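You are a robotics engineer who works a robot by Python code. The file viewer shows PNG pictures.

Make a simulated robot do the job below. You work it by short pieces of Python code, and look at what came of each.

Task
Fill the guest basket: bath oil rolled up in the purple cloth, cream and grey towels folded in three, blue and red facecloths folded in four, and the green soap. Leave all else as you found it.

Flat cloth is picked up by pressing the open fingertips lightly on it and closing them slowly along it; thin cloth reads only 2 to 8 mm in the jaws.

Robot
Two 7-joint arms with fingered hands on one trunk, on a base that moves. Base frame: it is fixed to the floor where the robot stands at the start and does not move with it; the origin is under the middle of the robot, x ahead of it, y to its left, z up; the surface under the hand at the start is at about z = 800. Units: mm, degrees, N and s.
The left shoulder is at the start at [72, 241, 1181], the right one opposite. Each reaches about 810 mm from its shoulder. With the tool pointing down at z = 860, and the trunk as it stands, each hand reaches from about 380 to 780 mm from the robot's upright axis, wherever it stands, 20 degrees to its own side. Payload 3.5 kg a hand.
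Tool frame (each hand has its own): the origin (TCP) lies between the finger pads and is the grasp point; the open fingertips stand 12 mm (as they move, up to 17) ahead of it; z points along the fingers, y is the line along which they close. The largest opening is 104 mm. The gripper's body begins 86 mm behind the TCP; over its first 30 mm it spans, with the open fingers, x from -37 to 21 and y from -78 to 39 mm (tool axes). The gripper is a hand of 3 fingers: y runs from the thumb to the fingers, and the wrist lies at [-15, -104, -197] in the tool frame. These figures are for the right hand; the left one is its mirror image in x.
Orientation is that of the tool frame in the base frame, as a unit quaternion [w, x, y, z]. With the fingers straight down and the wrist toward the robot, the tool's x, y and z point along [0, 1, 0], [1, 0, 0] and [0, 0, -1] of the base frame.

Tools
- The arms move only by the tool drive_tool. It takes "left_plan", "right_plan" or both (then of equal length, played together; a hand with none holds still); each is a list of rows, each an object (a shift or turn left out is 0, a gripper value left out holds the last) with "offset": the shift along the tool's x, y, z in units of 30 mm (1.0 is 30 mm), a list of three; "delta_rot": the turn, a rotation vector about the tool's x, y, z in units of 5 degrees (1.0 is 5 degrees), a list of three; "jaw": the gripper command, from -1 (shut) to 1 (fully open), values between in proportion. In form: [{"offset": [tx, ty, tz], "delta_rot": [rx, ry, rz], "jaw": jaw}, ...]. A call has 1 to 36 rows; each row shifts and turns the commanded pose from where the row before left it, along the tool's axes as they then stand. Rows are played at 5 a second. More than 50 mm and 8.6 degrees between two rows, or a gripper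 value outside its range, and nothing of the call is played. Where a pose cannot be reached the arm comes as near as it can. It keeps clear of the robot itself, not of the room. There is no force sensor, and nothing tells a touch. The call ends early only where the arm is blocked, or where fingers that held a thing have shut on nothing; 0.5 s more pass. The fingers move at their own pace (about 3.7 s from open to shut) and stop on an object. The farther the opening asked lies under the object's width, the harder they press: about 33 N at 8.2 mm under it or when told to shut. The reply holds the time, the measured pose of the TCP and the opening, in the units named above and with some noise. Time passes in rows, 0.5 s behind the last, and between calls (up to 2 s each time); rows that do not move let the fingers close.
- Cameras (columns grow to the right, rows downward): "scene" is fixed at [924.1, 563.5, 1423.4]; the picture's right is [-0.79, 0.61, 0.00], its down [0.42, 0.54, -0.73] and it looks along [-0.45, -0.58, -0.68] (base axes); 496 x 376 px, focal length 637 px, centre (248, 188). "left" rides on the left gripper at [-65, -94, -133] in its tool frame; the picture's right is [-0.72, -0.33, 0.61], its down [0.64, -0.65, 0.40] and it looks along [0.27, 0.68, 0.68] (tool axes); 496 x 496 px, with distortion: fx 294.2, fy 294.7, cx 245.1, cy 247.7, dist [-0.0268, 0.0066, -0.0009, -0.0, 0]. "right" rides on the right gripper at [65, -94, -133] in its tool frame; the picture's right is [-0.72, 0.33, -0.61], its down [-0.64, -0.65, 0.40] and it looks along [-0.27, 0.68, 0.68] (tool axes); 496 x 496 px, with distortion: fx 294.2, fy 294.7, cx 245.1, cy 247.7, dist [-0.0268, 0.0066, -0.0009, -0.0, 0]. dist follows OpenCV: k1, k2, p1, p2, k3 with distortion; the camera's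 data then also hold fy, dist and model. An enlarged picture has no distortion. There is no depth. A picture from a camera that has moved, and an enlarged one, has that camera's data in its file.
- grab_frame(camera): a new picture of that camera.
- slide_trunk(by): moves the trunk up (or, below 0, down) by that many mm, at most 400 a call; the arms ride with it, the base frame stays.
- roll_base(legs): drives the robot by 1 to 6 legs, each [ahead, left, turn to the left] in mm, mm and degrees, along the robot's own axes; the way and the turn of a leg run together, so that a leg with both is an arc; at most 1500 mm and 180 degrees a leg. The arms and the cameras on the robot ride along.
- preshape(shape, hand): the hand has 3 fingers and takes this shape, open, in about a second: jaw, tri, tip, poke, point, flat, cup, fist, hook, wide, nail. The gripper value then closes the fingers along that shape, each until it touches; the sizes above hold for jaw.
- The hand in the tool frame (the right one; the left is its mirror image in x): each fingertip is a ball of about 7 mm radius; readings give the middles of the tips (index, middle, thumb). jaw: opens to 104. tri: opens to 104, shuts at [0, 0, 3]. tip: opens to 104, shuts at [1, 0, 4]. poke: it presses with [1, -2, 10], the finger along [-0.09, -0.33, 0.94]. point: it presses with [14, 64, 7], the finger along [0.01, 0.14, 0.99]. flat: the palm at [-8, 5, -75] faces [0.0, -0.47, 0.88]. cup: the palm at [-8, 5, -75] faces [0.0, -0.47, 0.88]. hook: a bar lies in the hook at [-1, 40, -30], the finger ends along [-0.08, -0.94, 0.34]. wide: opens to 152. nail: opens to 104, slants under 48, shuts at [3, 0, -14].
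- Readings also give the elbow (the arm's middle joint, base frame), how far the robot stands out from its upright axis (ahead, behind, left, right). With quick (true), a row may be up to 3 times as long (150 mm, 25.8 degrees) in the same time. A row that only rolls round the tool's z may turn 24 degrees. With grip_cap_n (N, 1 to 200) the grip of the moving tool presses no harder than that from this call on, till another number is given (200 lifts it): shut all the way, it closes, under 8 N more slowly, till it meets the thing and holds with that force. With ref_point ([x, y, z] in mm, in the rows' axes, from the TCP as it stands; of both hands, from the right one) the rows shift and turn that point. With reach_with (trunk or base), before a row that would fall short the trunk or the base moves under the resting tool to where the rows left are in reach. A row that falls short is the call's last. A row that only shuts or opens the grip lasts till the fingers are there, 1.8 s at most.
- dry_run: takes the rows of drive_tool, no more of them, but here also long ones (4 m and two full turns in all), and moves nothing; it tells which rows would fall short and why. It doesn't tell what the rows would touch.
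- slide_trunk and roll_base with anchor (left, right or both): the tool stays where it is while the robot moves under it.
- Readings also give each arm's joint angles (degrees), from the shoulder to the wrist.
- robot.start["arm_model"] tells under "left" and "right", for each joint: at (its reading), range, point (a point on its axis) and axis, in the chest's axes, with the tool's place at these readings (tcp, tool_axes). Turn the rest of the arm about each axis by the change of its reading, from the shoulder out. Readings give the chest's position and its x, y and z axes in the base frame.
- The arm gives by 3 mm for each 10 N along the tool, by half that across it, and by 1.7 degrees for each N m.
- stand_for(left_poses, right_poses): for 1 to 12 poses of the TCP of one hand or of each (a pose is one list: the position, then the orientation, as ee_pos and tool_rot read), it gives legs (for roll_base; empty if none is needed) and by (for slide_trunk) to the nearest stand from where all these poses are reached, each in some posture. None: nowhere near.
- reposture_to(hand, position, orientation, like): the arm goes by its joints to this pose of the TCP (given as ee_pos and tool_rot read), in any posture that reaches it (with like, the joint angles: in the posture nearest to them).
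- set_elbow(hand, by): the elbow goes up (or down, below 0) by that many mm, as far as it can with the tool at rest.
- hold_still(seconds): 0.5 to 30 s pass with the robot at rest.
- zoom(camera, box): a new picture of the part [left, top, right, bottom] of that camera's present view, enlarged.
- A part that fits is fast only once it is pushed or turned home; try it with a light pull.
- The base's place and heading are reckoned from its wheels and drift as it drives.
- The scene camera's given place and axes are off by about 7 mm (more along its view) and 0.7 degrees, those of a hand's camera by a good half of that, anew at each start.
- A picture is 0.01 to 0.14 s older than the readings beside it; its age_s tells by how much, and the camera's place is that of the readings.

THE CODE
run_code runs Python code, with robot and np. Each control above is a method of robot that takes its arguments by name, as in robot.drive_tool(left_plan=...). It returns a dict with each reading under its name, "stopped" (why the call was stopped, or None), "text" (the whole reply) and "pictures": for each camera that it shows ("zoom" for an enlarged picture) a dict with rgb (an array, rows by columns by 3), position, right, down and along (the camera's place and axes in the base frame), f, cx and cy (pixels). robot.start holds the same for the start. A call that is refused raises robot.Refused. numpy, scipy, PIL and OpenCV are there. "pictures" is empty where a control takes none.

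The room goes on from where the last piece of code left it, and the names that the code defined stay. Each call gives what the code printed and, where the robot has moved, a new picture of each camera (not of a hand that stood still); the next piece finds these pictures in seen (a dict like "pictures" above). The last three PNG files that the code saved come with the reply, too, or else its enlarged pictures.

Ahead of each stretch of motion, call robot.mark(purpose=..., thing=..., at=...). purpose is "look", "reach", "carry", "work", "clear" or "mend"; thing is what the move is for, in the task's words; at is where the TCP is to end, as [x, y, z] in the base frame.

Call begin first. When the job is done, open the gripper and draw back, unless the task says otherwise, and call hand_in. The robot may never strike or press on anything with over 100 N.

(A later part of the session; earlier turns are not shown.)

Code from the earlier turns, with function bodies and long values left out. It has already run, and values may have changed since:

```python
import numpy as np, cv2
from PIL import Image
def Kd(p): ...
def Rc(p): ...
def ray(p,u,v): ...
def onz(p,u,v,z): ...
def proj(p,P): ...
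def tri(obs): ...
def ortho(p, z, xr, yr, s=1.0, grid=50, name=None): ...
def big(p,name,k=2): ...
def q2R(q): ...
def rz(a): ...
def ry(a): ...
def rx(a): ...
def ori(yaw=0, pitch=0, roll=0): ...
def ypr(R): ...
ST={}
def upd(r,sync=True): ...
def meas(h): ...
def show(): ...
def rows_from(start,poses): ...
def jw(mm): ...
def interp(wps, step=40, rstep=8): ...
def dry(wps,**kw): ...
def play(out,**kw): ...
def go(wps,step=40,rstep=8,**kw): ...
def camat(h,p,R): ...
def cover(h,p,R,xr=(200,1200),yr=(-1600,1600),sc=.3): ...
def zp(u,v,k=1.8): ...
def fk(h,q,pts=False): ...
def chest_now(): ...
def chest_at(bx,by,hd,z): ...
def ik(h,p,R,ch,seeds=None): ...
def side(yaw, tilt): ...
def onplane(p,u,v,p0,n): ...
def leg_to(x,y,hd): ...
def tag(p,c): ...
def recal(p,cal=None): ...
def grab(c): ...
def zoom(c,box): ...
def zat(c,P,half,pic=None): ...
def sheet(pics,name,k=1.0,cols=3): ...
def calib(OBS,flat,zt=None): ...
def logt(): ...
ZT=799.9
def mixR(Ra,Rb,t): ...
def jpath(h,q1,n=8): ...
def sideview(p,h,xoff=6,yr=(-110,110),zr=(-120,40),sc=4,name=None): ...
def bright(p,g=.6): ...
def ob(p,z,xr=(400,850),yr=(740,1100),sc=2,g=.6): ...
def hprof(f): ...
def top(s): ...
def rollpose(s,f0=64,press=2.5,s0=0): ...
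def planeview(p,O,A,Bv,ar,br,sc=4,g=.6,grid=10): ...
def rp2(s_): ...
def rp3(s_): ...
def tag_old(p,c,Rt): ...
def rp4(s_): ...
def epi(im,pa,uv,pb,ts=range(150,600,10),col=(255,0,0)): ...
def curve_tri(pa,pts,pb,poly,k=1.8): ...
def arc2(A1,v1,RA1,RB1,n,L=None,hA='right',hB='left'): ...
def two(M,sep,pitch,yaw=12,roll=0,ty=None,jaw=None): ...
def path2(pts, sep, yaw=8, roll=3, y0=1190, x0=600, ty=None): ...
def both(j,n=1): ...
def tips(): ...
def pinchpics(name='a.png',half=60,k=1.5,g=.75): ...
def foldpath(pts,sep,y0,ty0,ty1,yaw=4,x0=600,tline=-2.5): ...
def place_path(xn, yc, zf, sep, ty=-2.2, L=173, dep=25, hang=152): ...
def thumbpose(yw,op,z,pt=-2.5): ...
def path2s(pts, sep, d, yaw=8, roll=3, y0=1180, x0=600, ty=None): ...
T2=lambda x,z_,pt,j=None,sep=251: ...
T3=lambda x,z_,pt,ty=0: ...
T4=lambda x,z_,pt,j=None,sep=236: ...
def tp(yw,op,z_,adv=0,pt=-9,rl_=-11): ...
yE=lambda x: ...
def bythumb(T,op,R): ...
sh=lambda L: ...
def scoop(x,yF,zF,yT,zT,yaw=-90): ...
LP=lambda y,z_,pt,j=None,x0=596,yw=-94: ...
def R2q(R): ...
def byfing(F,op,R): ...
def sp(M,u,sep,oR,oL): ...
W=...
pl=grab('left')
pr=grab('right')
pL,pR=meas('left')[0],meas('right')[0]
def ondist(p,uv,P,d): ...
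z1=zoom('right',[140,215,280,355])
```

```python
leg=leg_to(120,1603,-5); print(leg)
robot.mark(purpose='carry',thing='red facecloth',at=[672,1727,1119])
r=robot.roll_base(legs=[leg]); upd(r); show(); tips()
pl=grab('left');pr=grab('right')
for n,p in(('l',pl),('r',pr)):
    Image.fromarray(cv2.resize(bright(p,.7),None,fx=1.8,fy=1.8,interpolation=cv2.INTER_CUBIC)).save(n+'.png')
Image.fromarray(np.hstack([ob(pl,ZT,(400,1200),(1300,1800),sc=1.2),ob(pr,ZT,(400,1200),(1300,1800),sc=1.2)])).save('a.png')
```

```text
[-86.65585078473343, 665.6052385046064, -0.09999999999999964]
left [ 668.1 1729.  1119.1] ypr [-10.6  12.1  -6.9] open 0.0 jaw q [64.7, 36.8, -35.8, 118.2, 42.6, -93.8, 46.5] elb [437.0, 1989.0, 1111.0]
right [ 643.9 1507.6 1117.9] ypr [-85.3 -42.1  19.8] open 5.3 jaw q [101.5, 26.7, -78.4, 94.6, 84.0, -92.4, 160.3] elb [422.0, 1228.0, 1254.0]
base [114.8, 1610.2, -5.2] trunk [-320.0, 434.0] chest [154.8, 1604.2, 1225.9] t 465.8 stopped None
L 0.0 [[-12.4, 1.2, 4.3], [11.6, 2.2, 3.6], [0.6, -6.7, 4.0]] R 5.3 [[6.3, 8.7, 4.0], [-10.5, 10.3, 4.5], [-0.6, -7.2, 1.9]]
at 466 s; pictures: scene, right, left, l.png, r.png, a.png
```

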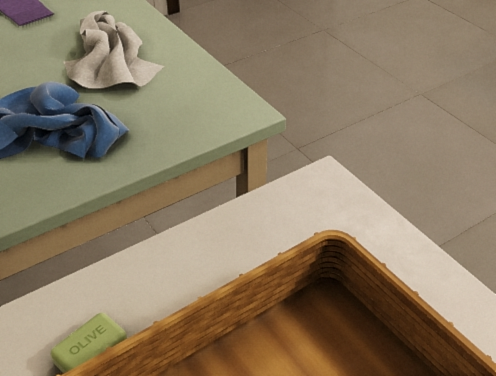

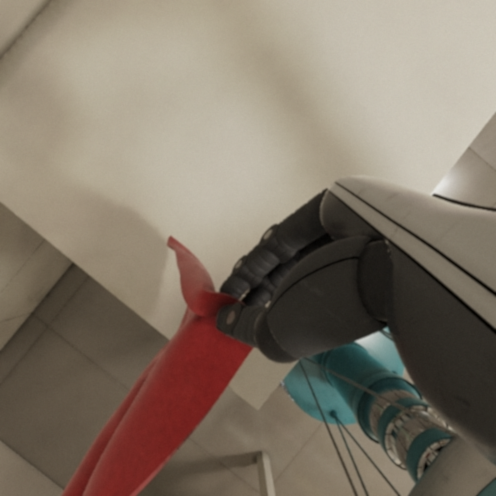

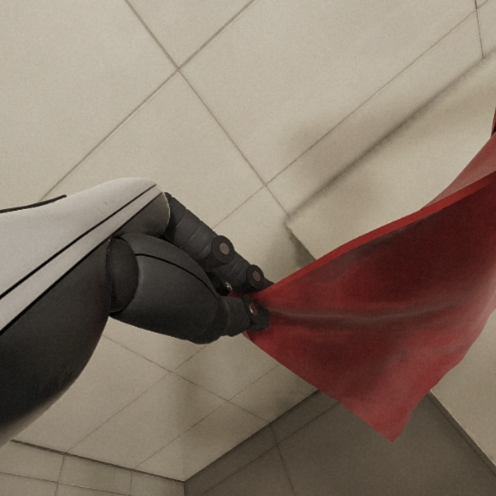

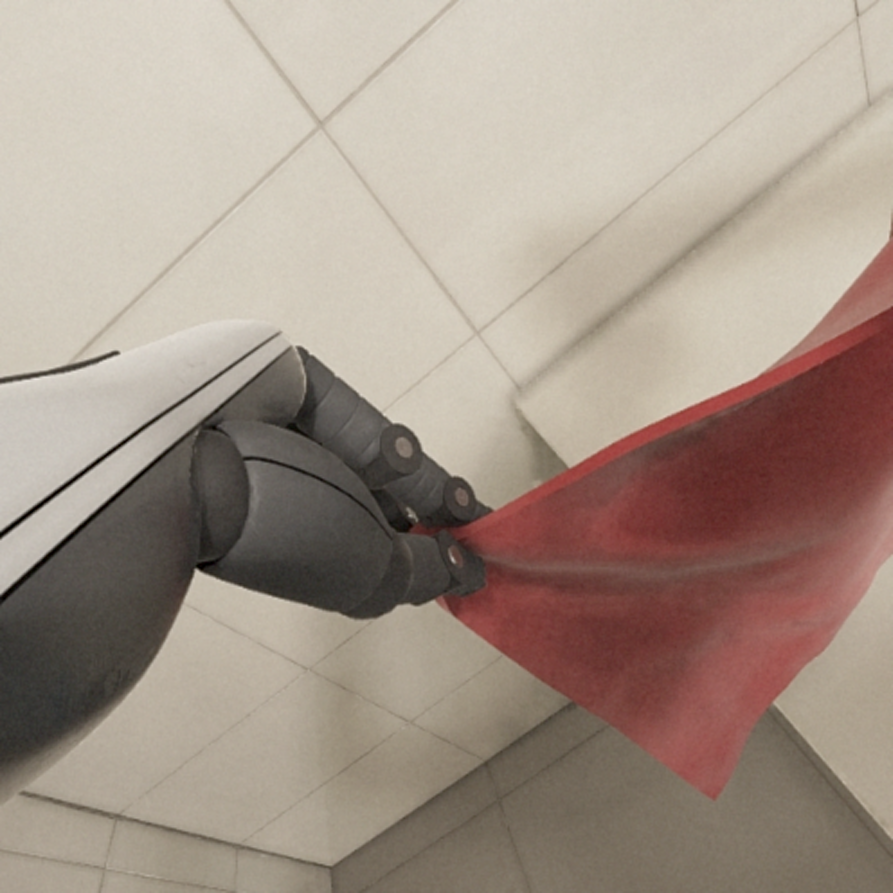

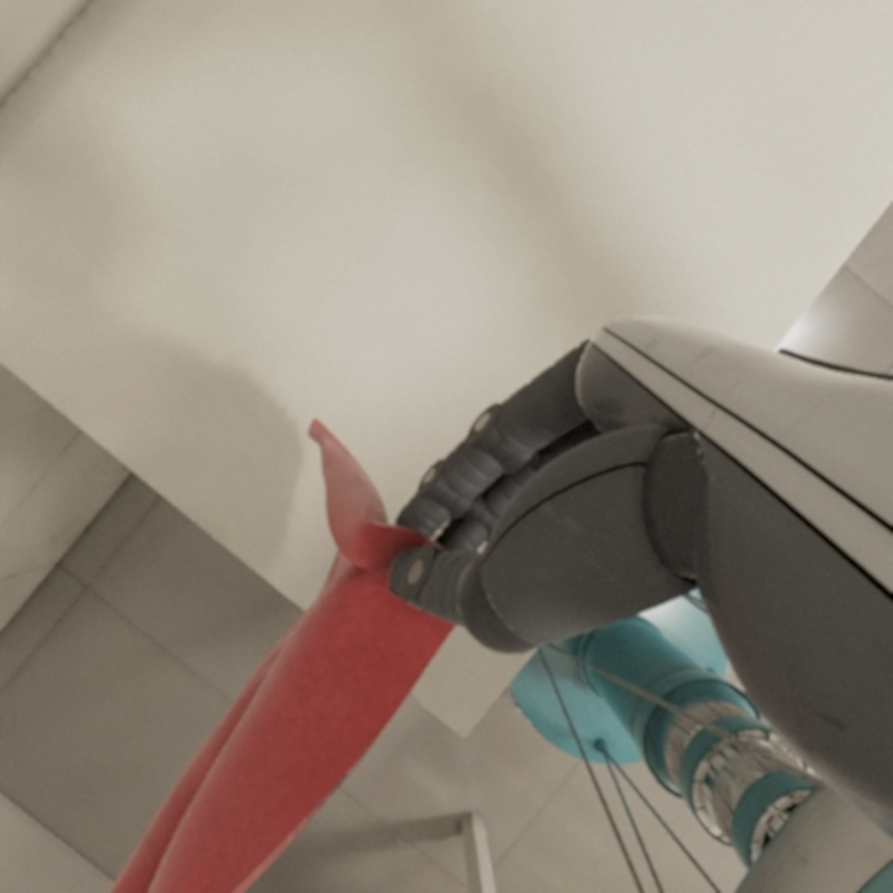

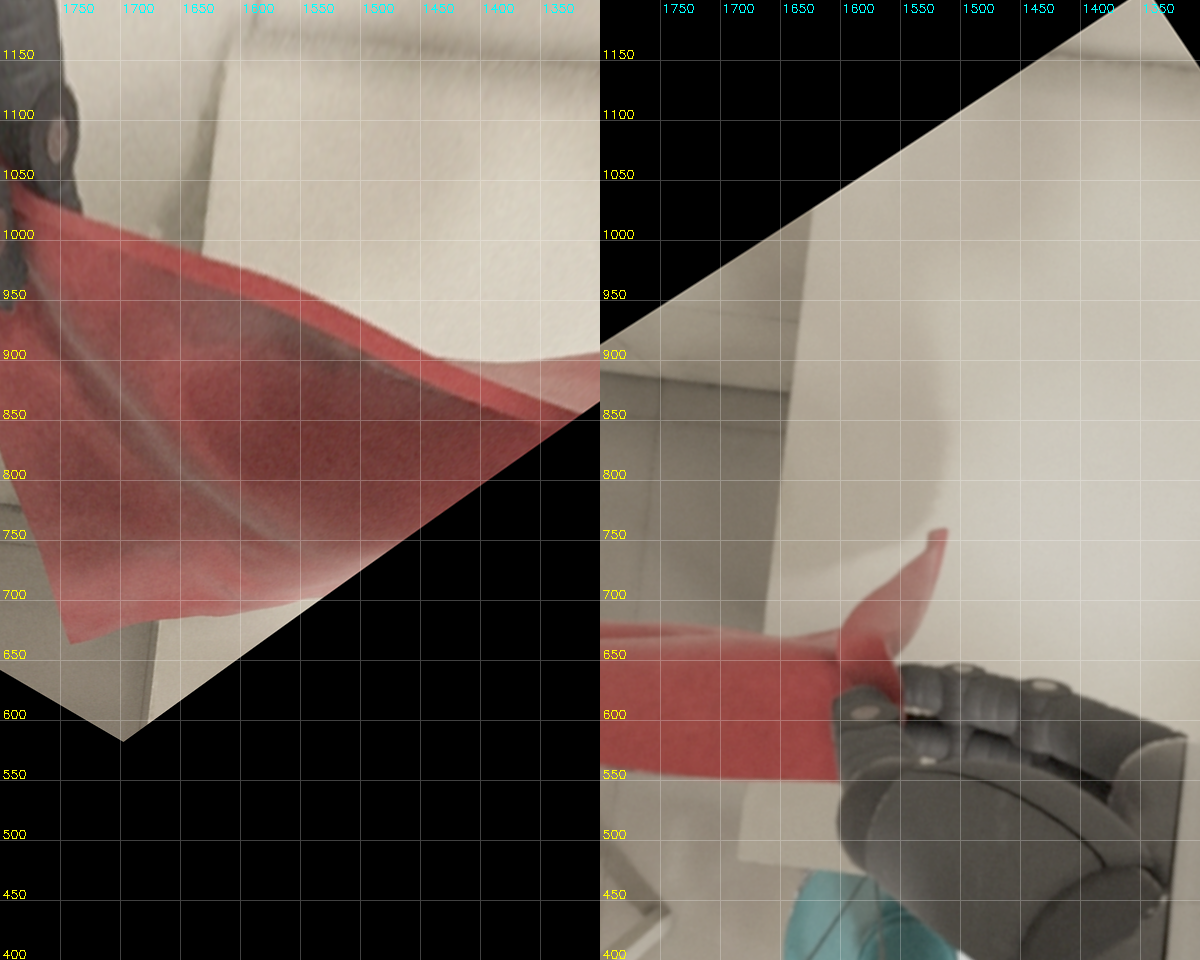

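```python
TY=-6.5
yE=lambda x:1671-0.114*(x-625)
def rp(x,z,pl_,rollR,dzR=-7,dxR=0,sep=228,dy=5,yawR=-88,pitR=-42,yawL=-8,rollL=-6):
    w=rz(TY)[:,1];f=rz(TY)[:,0];L=np.array([x,yE(x)+dy,z],float)
    return {'left':(L,ori(TY+yawL,pl_,rollL),None),'right':(L-w*sep+f*dxR+[0,0,dzR],ori(yawR,pitR,rollR),None)}
W1=[rp(600,1100,8,14),rp(572,1066,4,8),rp(590,1038,0,4),rp(622,1004,-4,0)]
W2=[rp(656,970,-8,0),rp(688,938,-8,4)]
W3=[rp(672,925,5,10),rp(645,905,18,16),rp(618,880,30,20),rp(595,855,40,22),rp(576,834,45,22,dzR=-2,dxR=6)]
print(dry(W1+W2+W3))
```

```text
every row is in reach
left fingertips at the last pose, as now bent (base frame): [[575.0, 1670.0, 832.0], [584.0, 1692.0, 831.0], [574.0, 1684.0, 826.0]]
right fingertips at the last pose, as now bent (base frame): [[563.0, 1450.0, 825.0], [547.0, 1453.0, 820.0], [555.0, 1462.0, 835.0]]
at 468 s; pictures: scene
```

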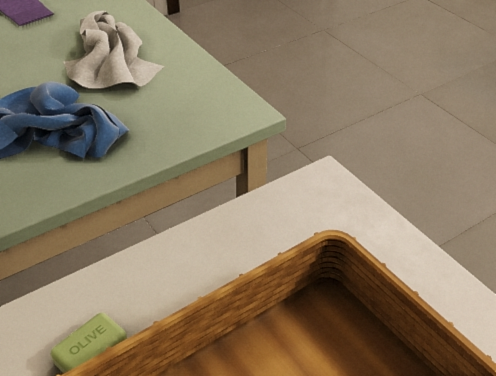

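```python
robot.mark(purpose='work',thing='red facecloth',at=[622,1676,1004])
r=go(W1,step=20,rstep=5); show(); tips()
def look2(xr=(440,800),yr=(1380,1740),z=805,sc=2.2):
    pl=grab('left');pr=grab('right')
    for n,p in(('l',pl),('r',pr)):
        Image.fromarray(cv2.resize(bright(p,.7),None,fx=1.8,fy=1.8,interpolation=cv2.INTER_CUBIC)).save(n+'.png')
    Image.fromarray(np.hstack([ob(pl,z,xr,yr,sc=sc),ob(pr,z,xr,yr,sc=sc)])).save('a.png')
    return pl,pr
pl,pr=look2()
```

```text
left [ 621.3 1676.8 1004. ] ypr [-14.5  -4.2  -5.9] open 0.0 jaw q [60.7, 31.4, -48.8, 114.1, 43.7, -94.6, 51.4] elb [437.0, 1960.0, 1081.0]
right [ 595.6 1450.6  997.1] ypr [-88.1 -41.8  -0.3] open 5.3 jaw q [89.9, 35.9, -82.6, 95.9, 88.1, -90.3, 142.4] elb [398.0, 1187.0, 1196.0]
base [114.8, 1610.6, -5.2] trunk [-320.0, 434.0] chest [154.6, 1605.3, 1225.0] t 471.0 stopped None
L 0.0 [[-12.4, 1.2, 4.3], [11.6, 2.2, 3.6], [0.6, -6.7, 4.0]] R 5.3 [[6.3, 8.7, 4.0], [-10.5, 10.3, 4.5], [-0.6, -7.2, 1.9]]
at 472 s; pictures: scene, right, left, l.png, r.png, a.png
```

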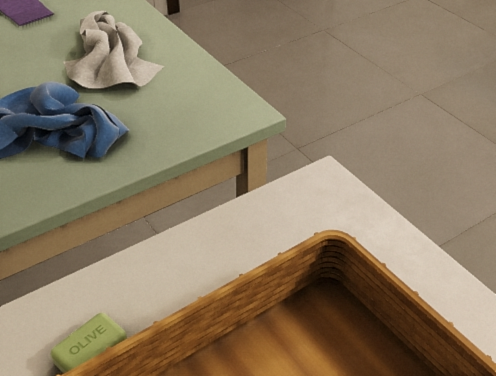

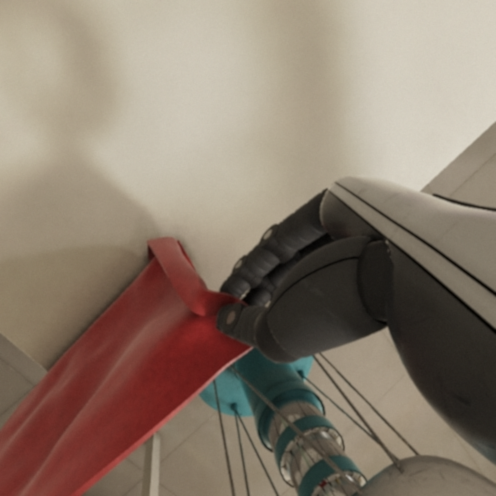

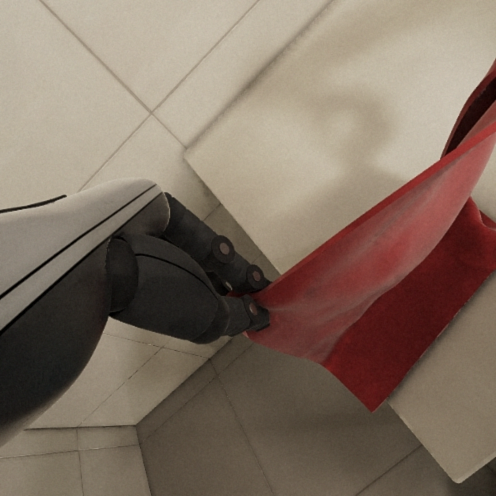

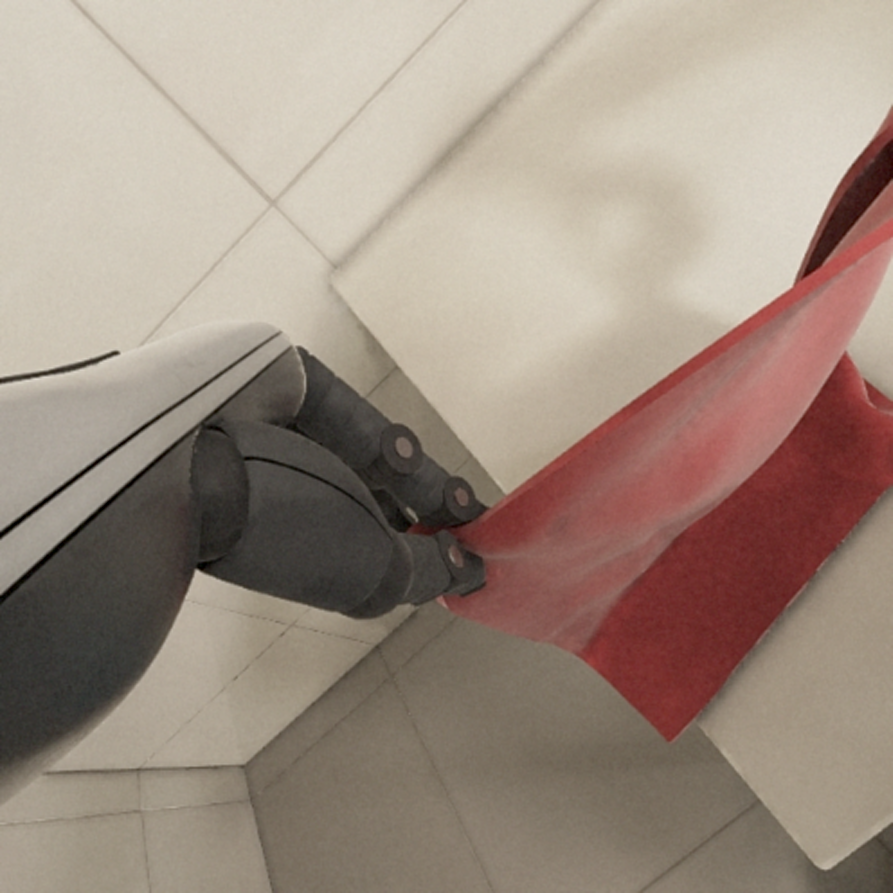

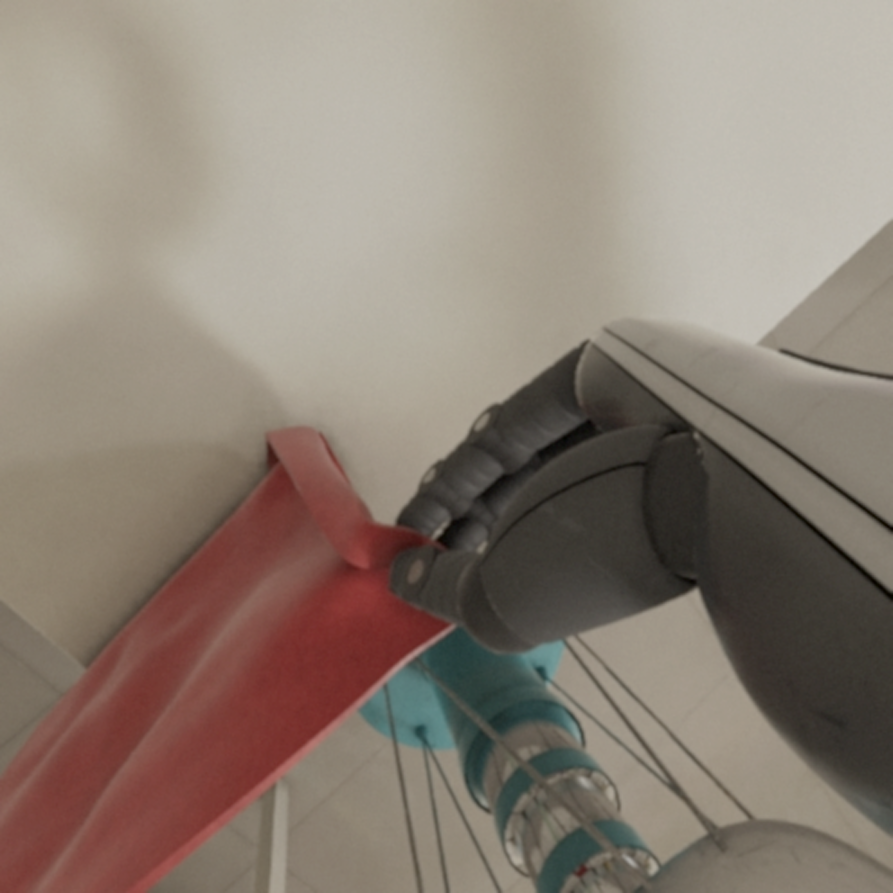

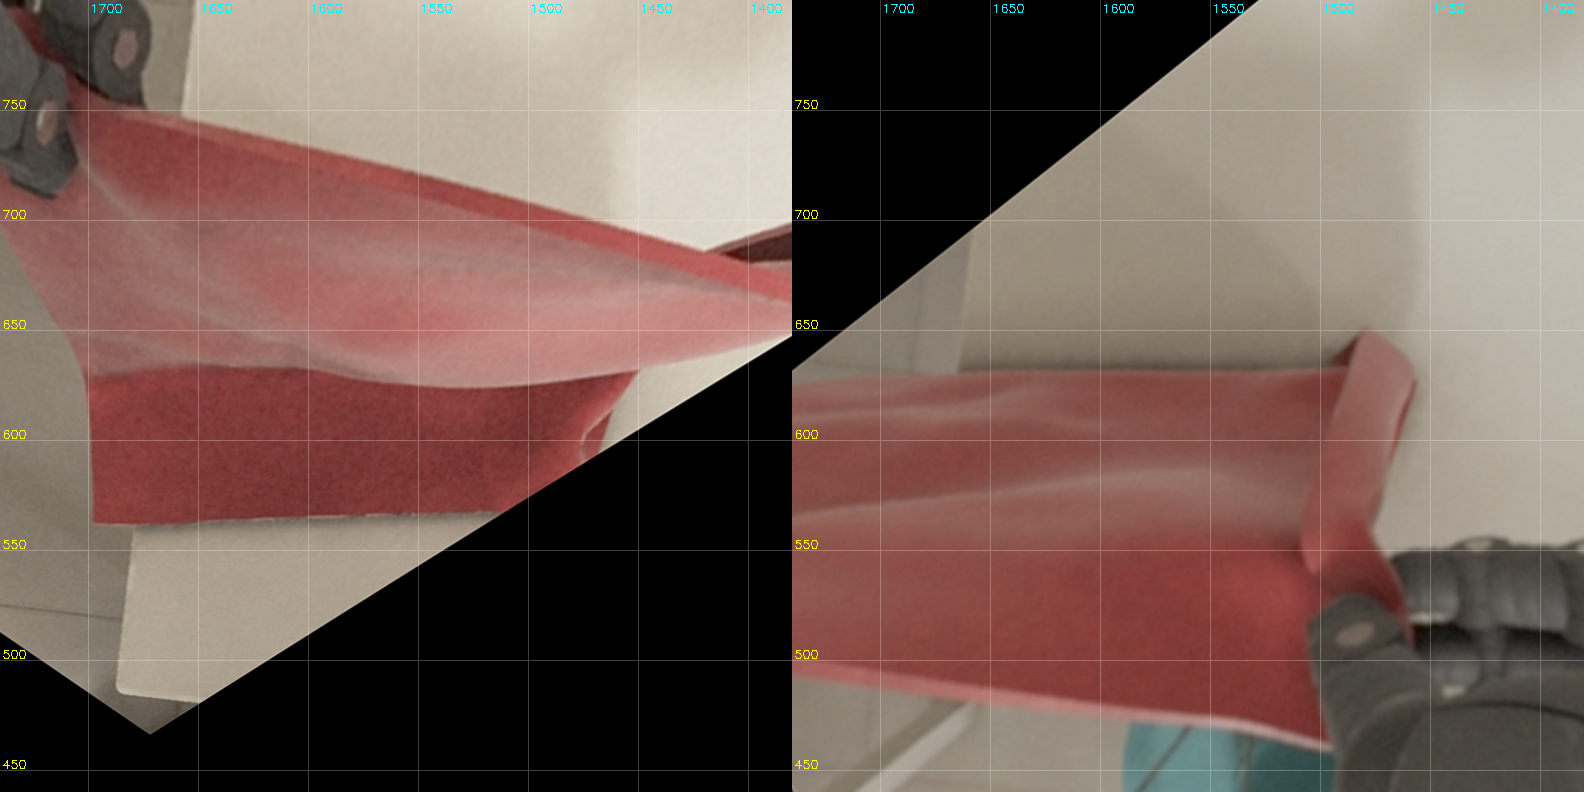

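```python
def oR(dep,phi,hd=83.5):
    z_=np.array([np.cos(np.radians(hd))*np.cos(np.radians(dep)),np.sin(np.radians(hd))*np.cos(np.radians(dep)),-np.sin(np.radians(dep))])
    x0=np.array([np.sin(np.radians(hd)),-np.cos(np.radians(hd)),0]); y0=np.cross(z_,x0)
    x_=x0*np.cos(np.radians(phi))+y0*np.sin(np.radians(phi)); return np.stack([x_,np.cross(z_,x_),z_],1)
print(oR(48,0,92).round(2)); print(meas('right')[1].round(2))
ch=chest_now(); q0=ST['right_joint angles']
for dep,phi,hd in [(5,0,83),(5,20,83),(5,40,83),(5,60,83),(-10,20,83),(-10,45,83),(15,30,83),(5,30,65),(5,50,65),(5,70,60)]:
    s=''
    for p in [(550,1455,1085),(600,1450,1000),(662,1443,935)]:
        e,q,el=ik('right',np.array(p,float),oR(dep,phi,hd),ch,[np.array(q0)]); s+=f' | {e} {q.astype(int)} {el[2]}'
    print((dep,phi,hd),s)
```

```text
[[ 1.    0.03 -0.02]
 [ 0.03 -0.74  0.67]
 [ 0.   -0.67 -0.74]]
[[ 1.    0.02 -0.03]
 [ 0.04 -0.74  0.67]
 [-0.   -0.67 -0.75]]
(5, 0, 83)  | 0.0 [ 75  60 -66 112 114 -62 135] 1170.0 | 0.0 [ 63  50 -62  95 109 -63 122] 1117.0 | 0.0 [ 62  37 -61  69 108 -67 106] 1089.0
(5, 20, 83)  | 0.0 [ 68  53 -55 103 119 -78 147] 1141.0 | 0.0 [ 63  43 -57  84 114 -79 133] 1105.0 | 0.0 [ 67  29 -63  52 114 -82 114] 1100.0
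(5, 40, 83)  | 0.0 [ 61  43 -43  93 121 -94 161] 1105.0 | 0.0 [ 62  35 -50  71 116 -94 144] 1091.0 | 0.0 [  74   13  -55   16  108 -103  114] 1122.0
(5, 60, 83)  | 0.0 [ 80  47 -75  83 147 -88 160] 1166.0 | 0.0 [ 72  33 -69  57 136 -98 149] 1120.0 | 22.7 [  74   12  -61   11  119 -108  128] 1123.0
(-10, 20, 83)  | 0.0 [ 56  53 -48 100 128 -73 133] 1109.0 | 0.0 [ 54  41 -49  78 123 -78 119] 1074.0 | 0.0 [ 62  23 -50  38 117 -89 100] 1074.0
(-10, 45, 83)  | 0.0 [ 56  44 -45  87 134 -89 149] 1090.0 | 0.0 [ 58  32 -49  60 127 -97 133] 1073.0 | 19.6 [  71   13  -59   11  124 -105  108] 1105.0
(15, 30, 83)  | 0.0 [ 88  51 -77  98 127 -80 155] 1198.0 | 0.0 [ 68  39 -58  81 110 -89 146] 1117.0 | 0.0 [ 75  26 -72  48 115 -87 125] 1126.0
(5, 30, 65)  | 0.0 [ 73  62 -66 113 121 -59 166] 1168.0 | 0.0 [ 54  48 -51  96 110 -67 156] 1091.0 | 0.0 [ 60  37 -59  70 114 -69 139] 1083.0
(5, 50, 65)  | 0.0 [ 72  59 -66 105 135 -65 170] 1159.0 | 0.0 [ 56  44 -51  86 122 -76 162] 1085.0 | 0.0 [ 61  30 -56  54 121 -82 145] 1079.0
(5, 70, 60)  | 0.0 [ 82  61 -84 103 156 -59 170] 1183.0 | 0.0 [ 58  46 -59  82 139 -72 169] 1092.0 | 0.0 [ 59  27 -52  46 128 -88 157] 1069.0
at 472 s; pictures: none, as the robot has not moved
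```

```python
def rq(x,z,pl_,dep,phi,hd=82,dzR=-5,dxR=0,sep=229,dy=8,yawL=-6,rollL=-6):
    w=rz(TY)[:,1];f=rz(TY)[:,0];L=np.array([x,yE(x)+dy,z],float)
    return {'left':(L,ori(TY+yawL,pl_,rollL),None),'right':(L-w*sep+f*dxR+[0,0,dzR],oR(dep,phi,hd),None)}
Wb=[rq(596,1042,0,25,18,86),rq(574,1088,2,0,50,80)]
print(dry(Wb))
robot.mark(purpose='mend',thing='red facecloth',at=[574,1685,1088])
r=go(Wb,step=20,rstep=6); show(); tips()
pl,pr=look2(z=830)
```

```text
every row is in reach
left fingertips at the last pose, as now bent (base frame): [[572.0, 1673.0, 1085.0], [578.0, 1696.0, 1083.0], [567.0, 1688.0, 1083.0]]
right fingertips at the last pose, as now bent (base frame): [[546.0, 1462.0, 1073.0], [534.0, 1464.0, 1085.0], [553.0, 1459.0, 1088.0]]
left [ 573.2 1685.8 1087.2] ypr [-12.5   2.1  -6.1] open 0.0 jaw q [71.5, 36.8, -49.8, 130.0, 51.5, -102.8, 65.7] elb [448.0, 1984.0, 1134.0]
right [ 547.9 1457.7 1083.4] ypr [169.7 -40.  -90.2] open 4.9 jaw q [70.5, 50.1, -63.9, 90.7, 140.0, -82.0, 155.6] elb [329.0, 1132.0, 1142.0]
base [114.8, 1610.6, -5.2] trunk [-320.0, 434.0] chest [154.3, 1605.3, 1226.3] t 475.3 stopped None
L 0.0 [[-12.4, 1.2, 4.3], [11.6, 2.2, 3.6], [0.6, -6.7, 4.0]] R 4.9 [[5.3, 7.8, 2.9], [-10.5, 10.3, 4.5], [-2.2, -6.9, 1.7]]
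at 476 s; pictures: scene, right, left, l.png, r.png, a.png
```

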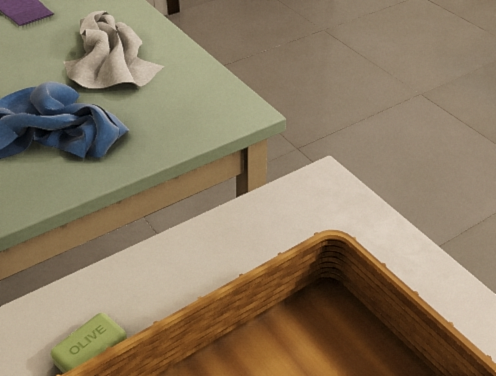

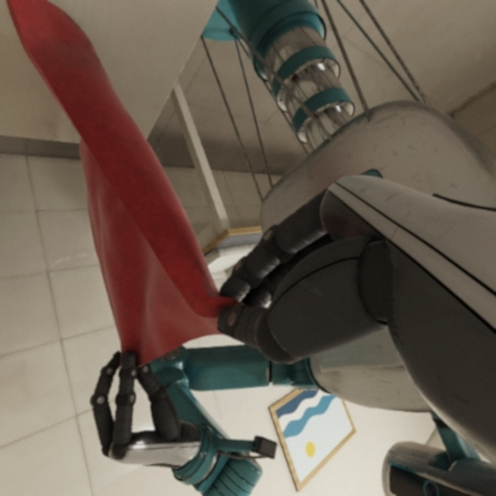

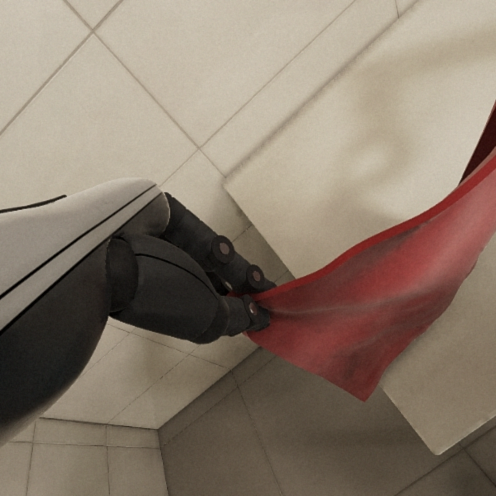

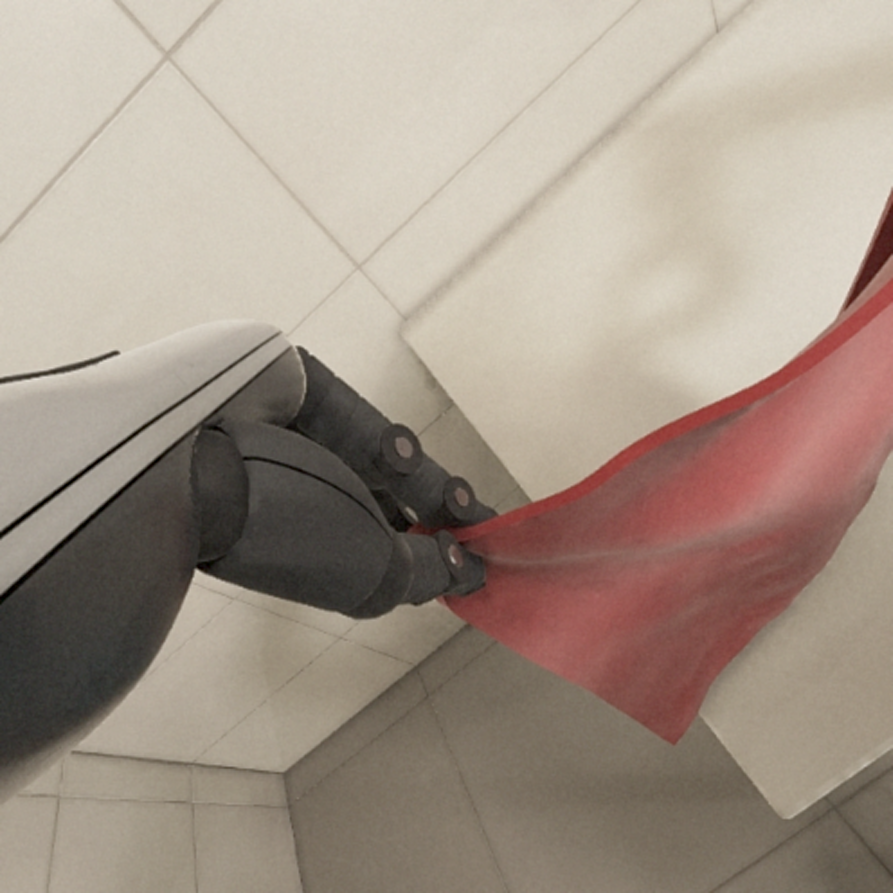

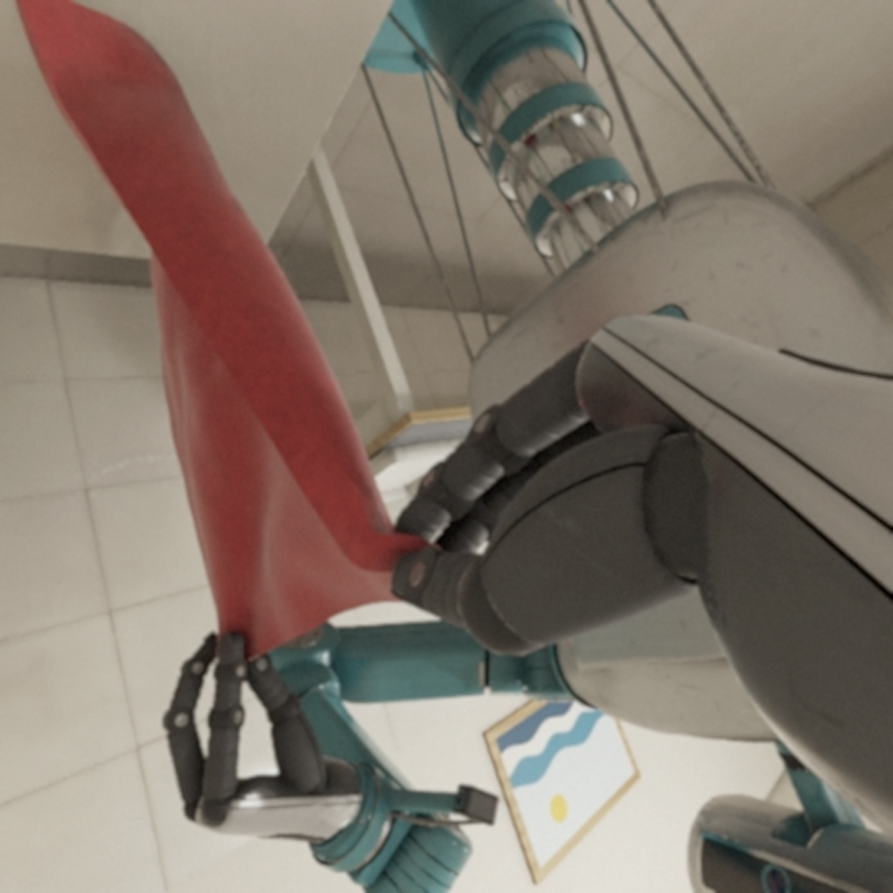

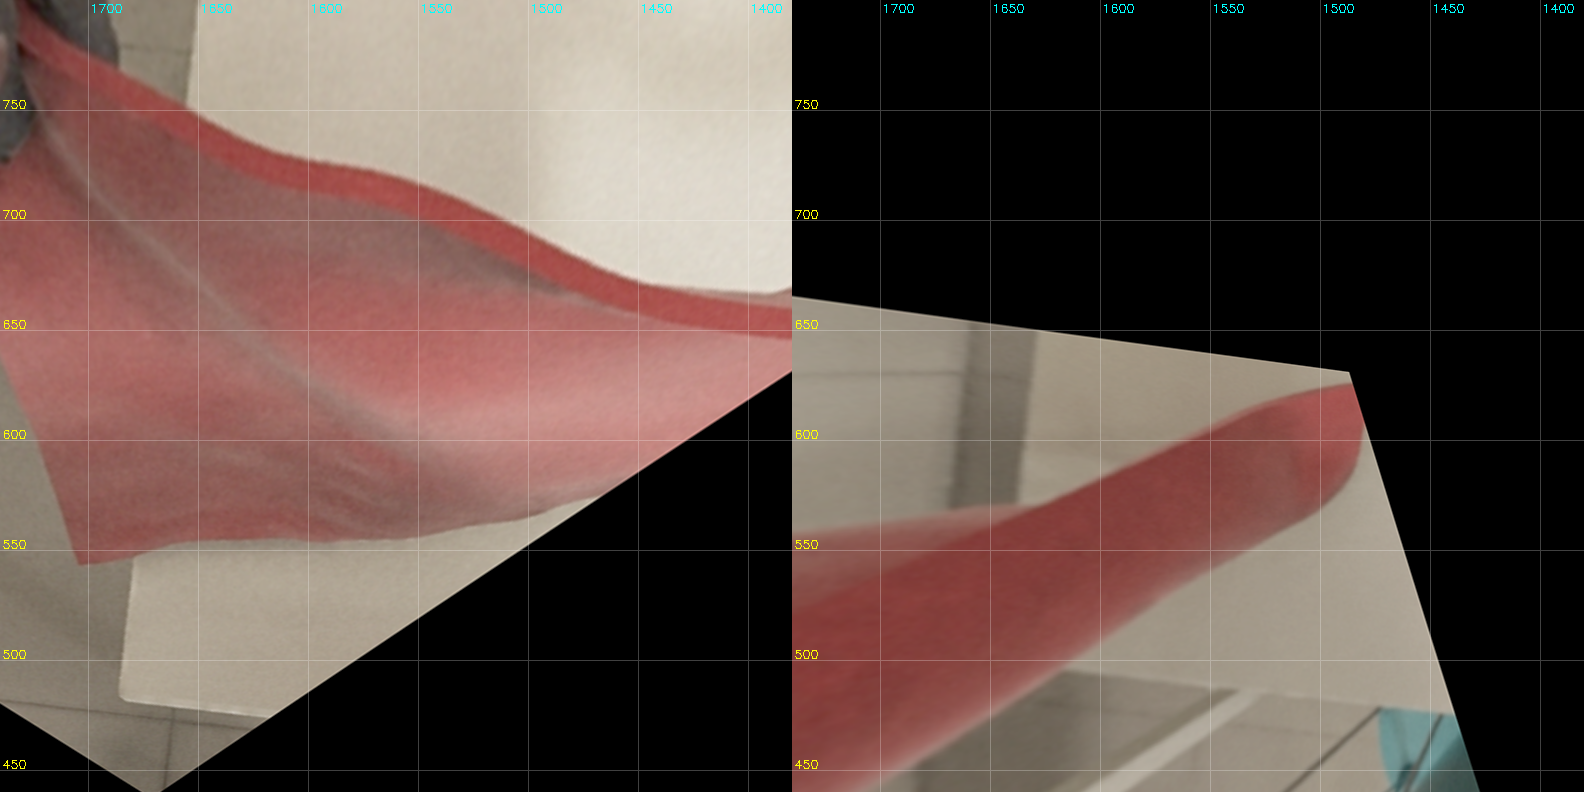

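```python
Wl=[rq(670,1092,6,25,12,88,dy=8),rq(756,1072,12,42,-18,88),rq(742,1046,15,42,-18,88),rq(702,1000,20,42,-16,88),rq(630,930,28,40,-12,88,dzR=-2,dxR=4),
    rq(555,870,35,38,-10,86,dzR=0,dxR=6),rq(505,836,40,36,-8,84,dzR=0,dxR=7),rq(478,822,42,35,-5,84,dzR=0,dxR=7)]
print(dry(Wl))
ch=chest_now()
for pt in (35,45,55):
    print(pt,ik('right',np.array([440,1452,805.]),ori(TY+4,pt),ch))
```

```text
every row is in reach
left fingertips at the last pose, as now bent (base frame): [[478.0, 1684.0, 820.0], [485.0, 1707.0, 819.0], [475.0, 1698.0, 814.0]]
right fingertips at the last pose, as now bent (base frame): [[464.0, 1466.0, 815.0], [449.0, 1466.0, 811.0], [457.0, 1474.0, 827.0]]
35 (0.0, array([ -1.,  38., -65., 120., -65., -65.,  90.]), array([ 117., 1203.,  970.]))
45 (0.0, array([-11.,  32., -56., 113., -86., -57., 101.]), array([  77., 1228.,  964.]))
55 (0.0, array([ -16.,   26.,  -48.,  103., -109.,  -55.,  117.]), array([  53., 1259.,  958.]))
at 478 s; pictures: scene
```

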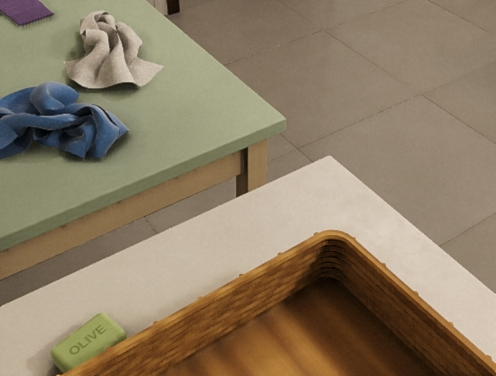

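```python
robot.mark(purpose='mend',thing='red facecloth',at=[555,1687,870])
r=go(Wl[:6],step=26,rstep=6); show(); tips()
pl,pr=look2()
```

```text
left [ 554.1 1688.4  870.1] ypr [-12.5  34.9  -5.8] open 0.0 jaw q [19.8, 44.4, -64.8, 125.5, -39.4, -58.1, 84.6] elb [279.0, 2029.0, 1000.0]
right [ 534.4 1459.7  870.2] ypr [-78.6 -51.1  12.1] open 5.3 jaw q [71.2, 47.3, -88.7, 111.1, 69.2, -63.7, 146.9] elb [338.0, 1144.0, 1129.0]
base [114.8, 1610.6, -5.2] trunk [-320.0, 434.0] chest [154.5, 1605.2, 1226.5] t 484.1 stopped None
L 0.0 [[-12.4, 1.2, 4.3], [11.6, 2.2, 3.6], [0.6, -6.7, 4.0]] R 5.3 [[4.6, 9.1, 4.3], [-10.5, 10.3, 4.5], [-0.6, -5.7, 2.0]]
at 484 s; pictures: scene, right, left, l.png, r.png, a.png
```

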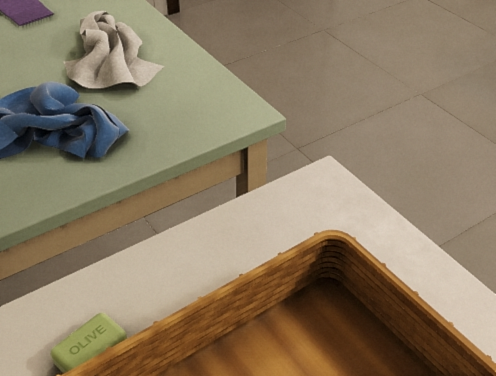

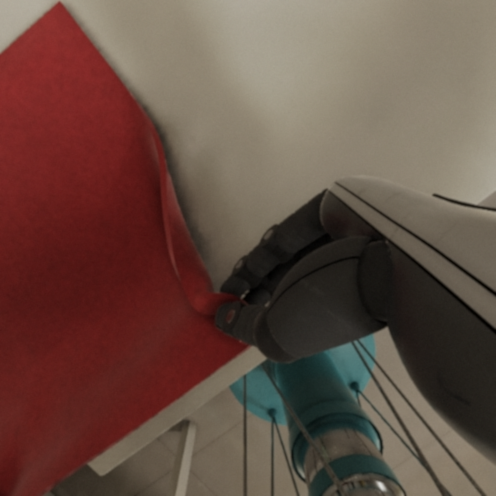

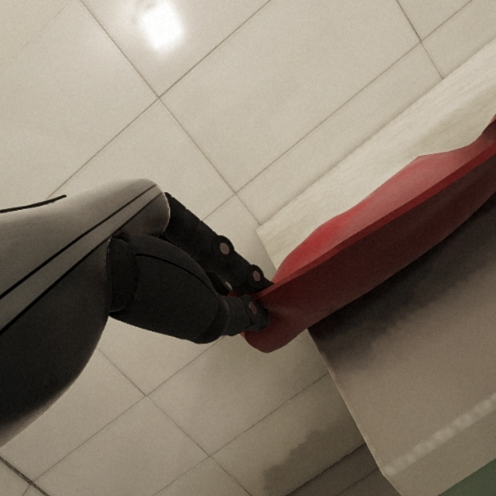

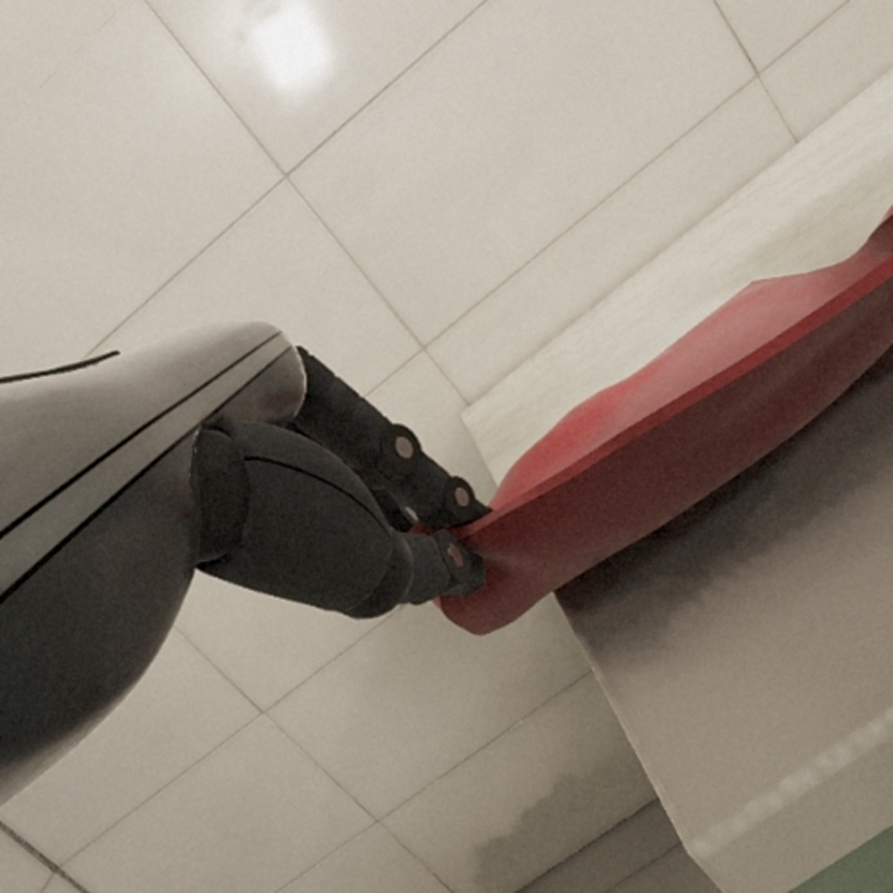

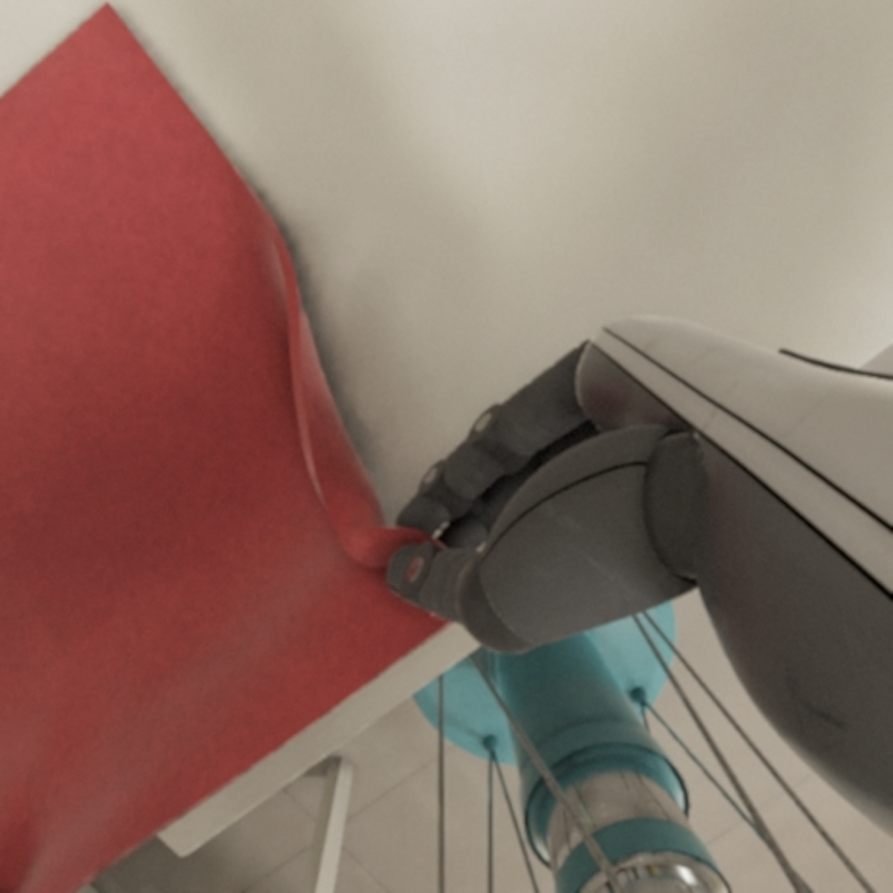

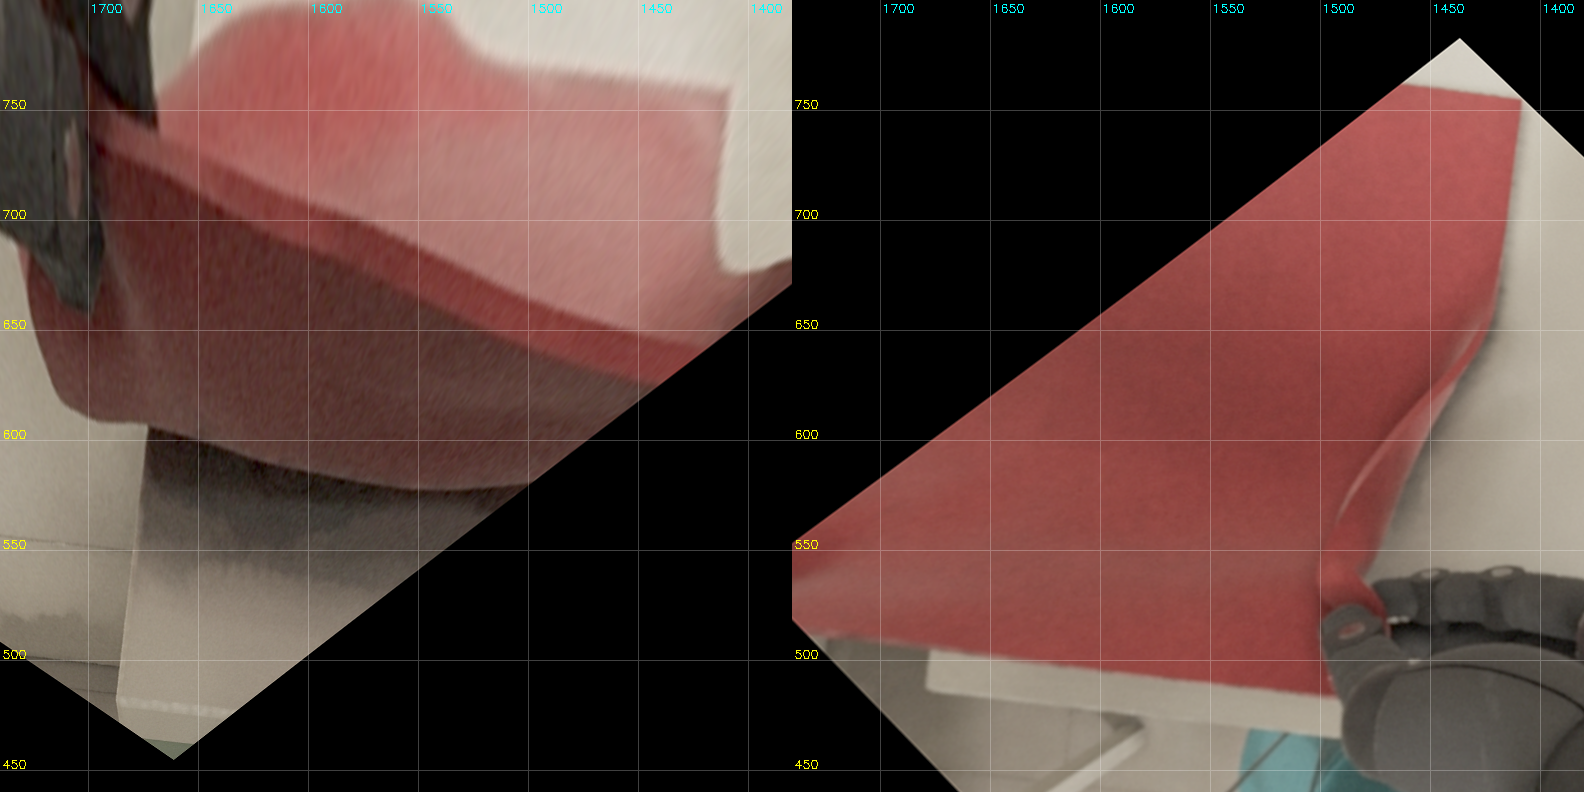

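```python
We=[rq(505,838,40,36,-8,84,dzR=1,dxR=7),rq(478,823,42,35,-5,84,dzR=2,dxR=7)]
robot.mark(purpose='mend',thing='red facecloth',at=[478,1696,823])
r=go(We,step=18,rstep=6); show(); tips()
pl,pr=look2(xr=(420,780))
```

```text
left [ 476.9 1696.8  823. ] ypr [-12.3  41.9  -6.1] open 0.0 jaw q [5.2, 44.3, -69.9, 119.3, -72.0, -58.8, 103.6] elb [218.0, 2033.0, 989.0]
right [ 458.9 1468.5  825.2] ypr [-87.7 -54.8   7.1] open 5.3 jaw q [60.3, 51.9, -90.9, 120.6, 57.7, -58.7, 159.6] elb [300.0, 1130.0, 1101.0]
base [114.8, 1610.6, -5.2] trunk [-320.0, 434.0] chest [154.5, 1605.2, 1226.2] t 486.0 stopped None
L 0.0 [[-12.4, 1.2, 4.3], [11.6, 2.2, 3.6], [0.6, -6.7, 4.0]] R 5.3 [[4.6, 9.1, 4.3], [-10.5, 10.3, 4.5], [0.6, -6.6, 1.9]]
at 486 s; pictures: scene, right, left, l.png, r.png, a.png
```

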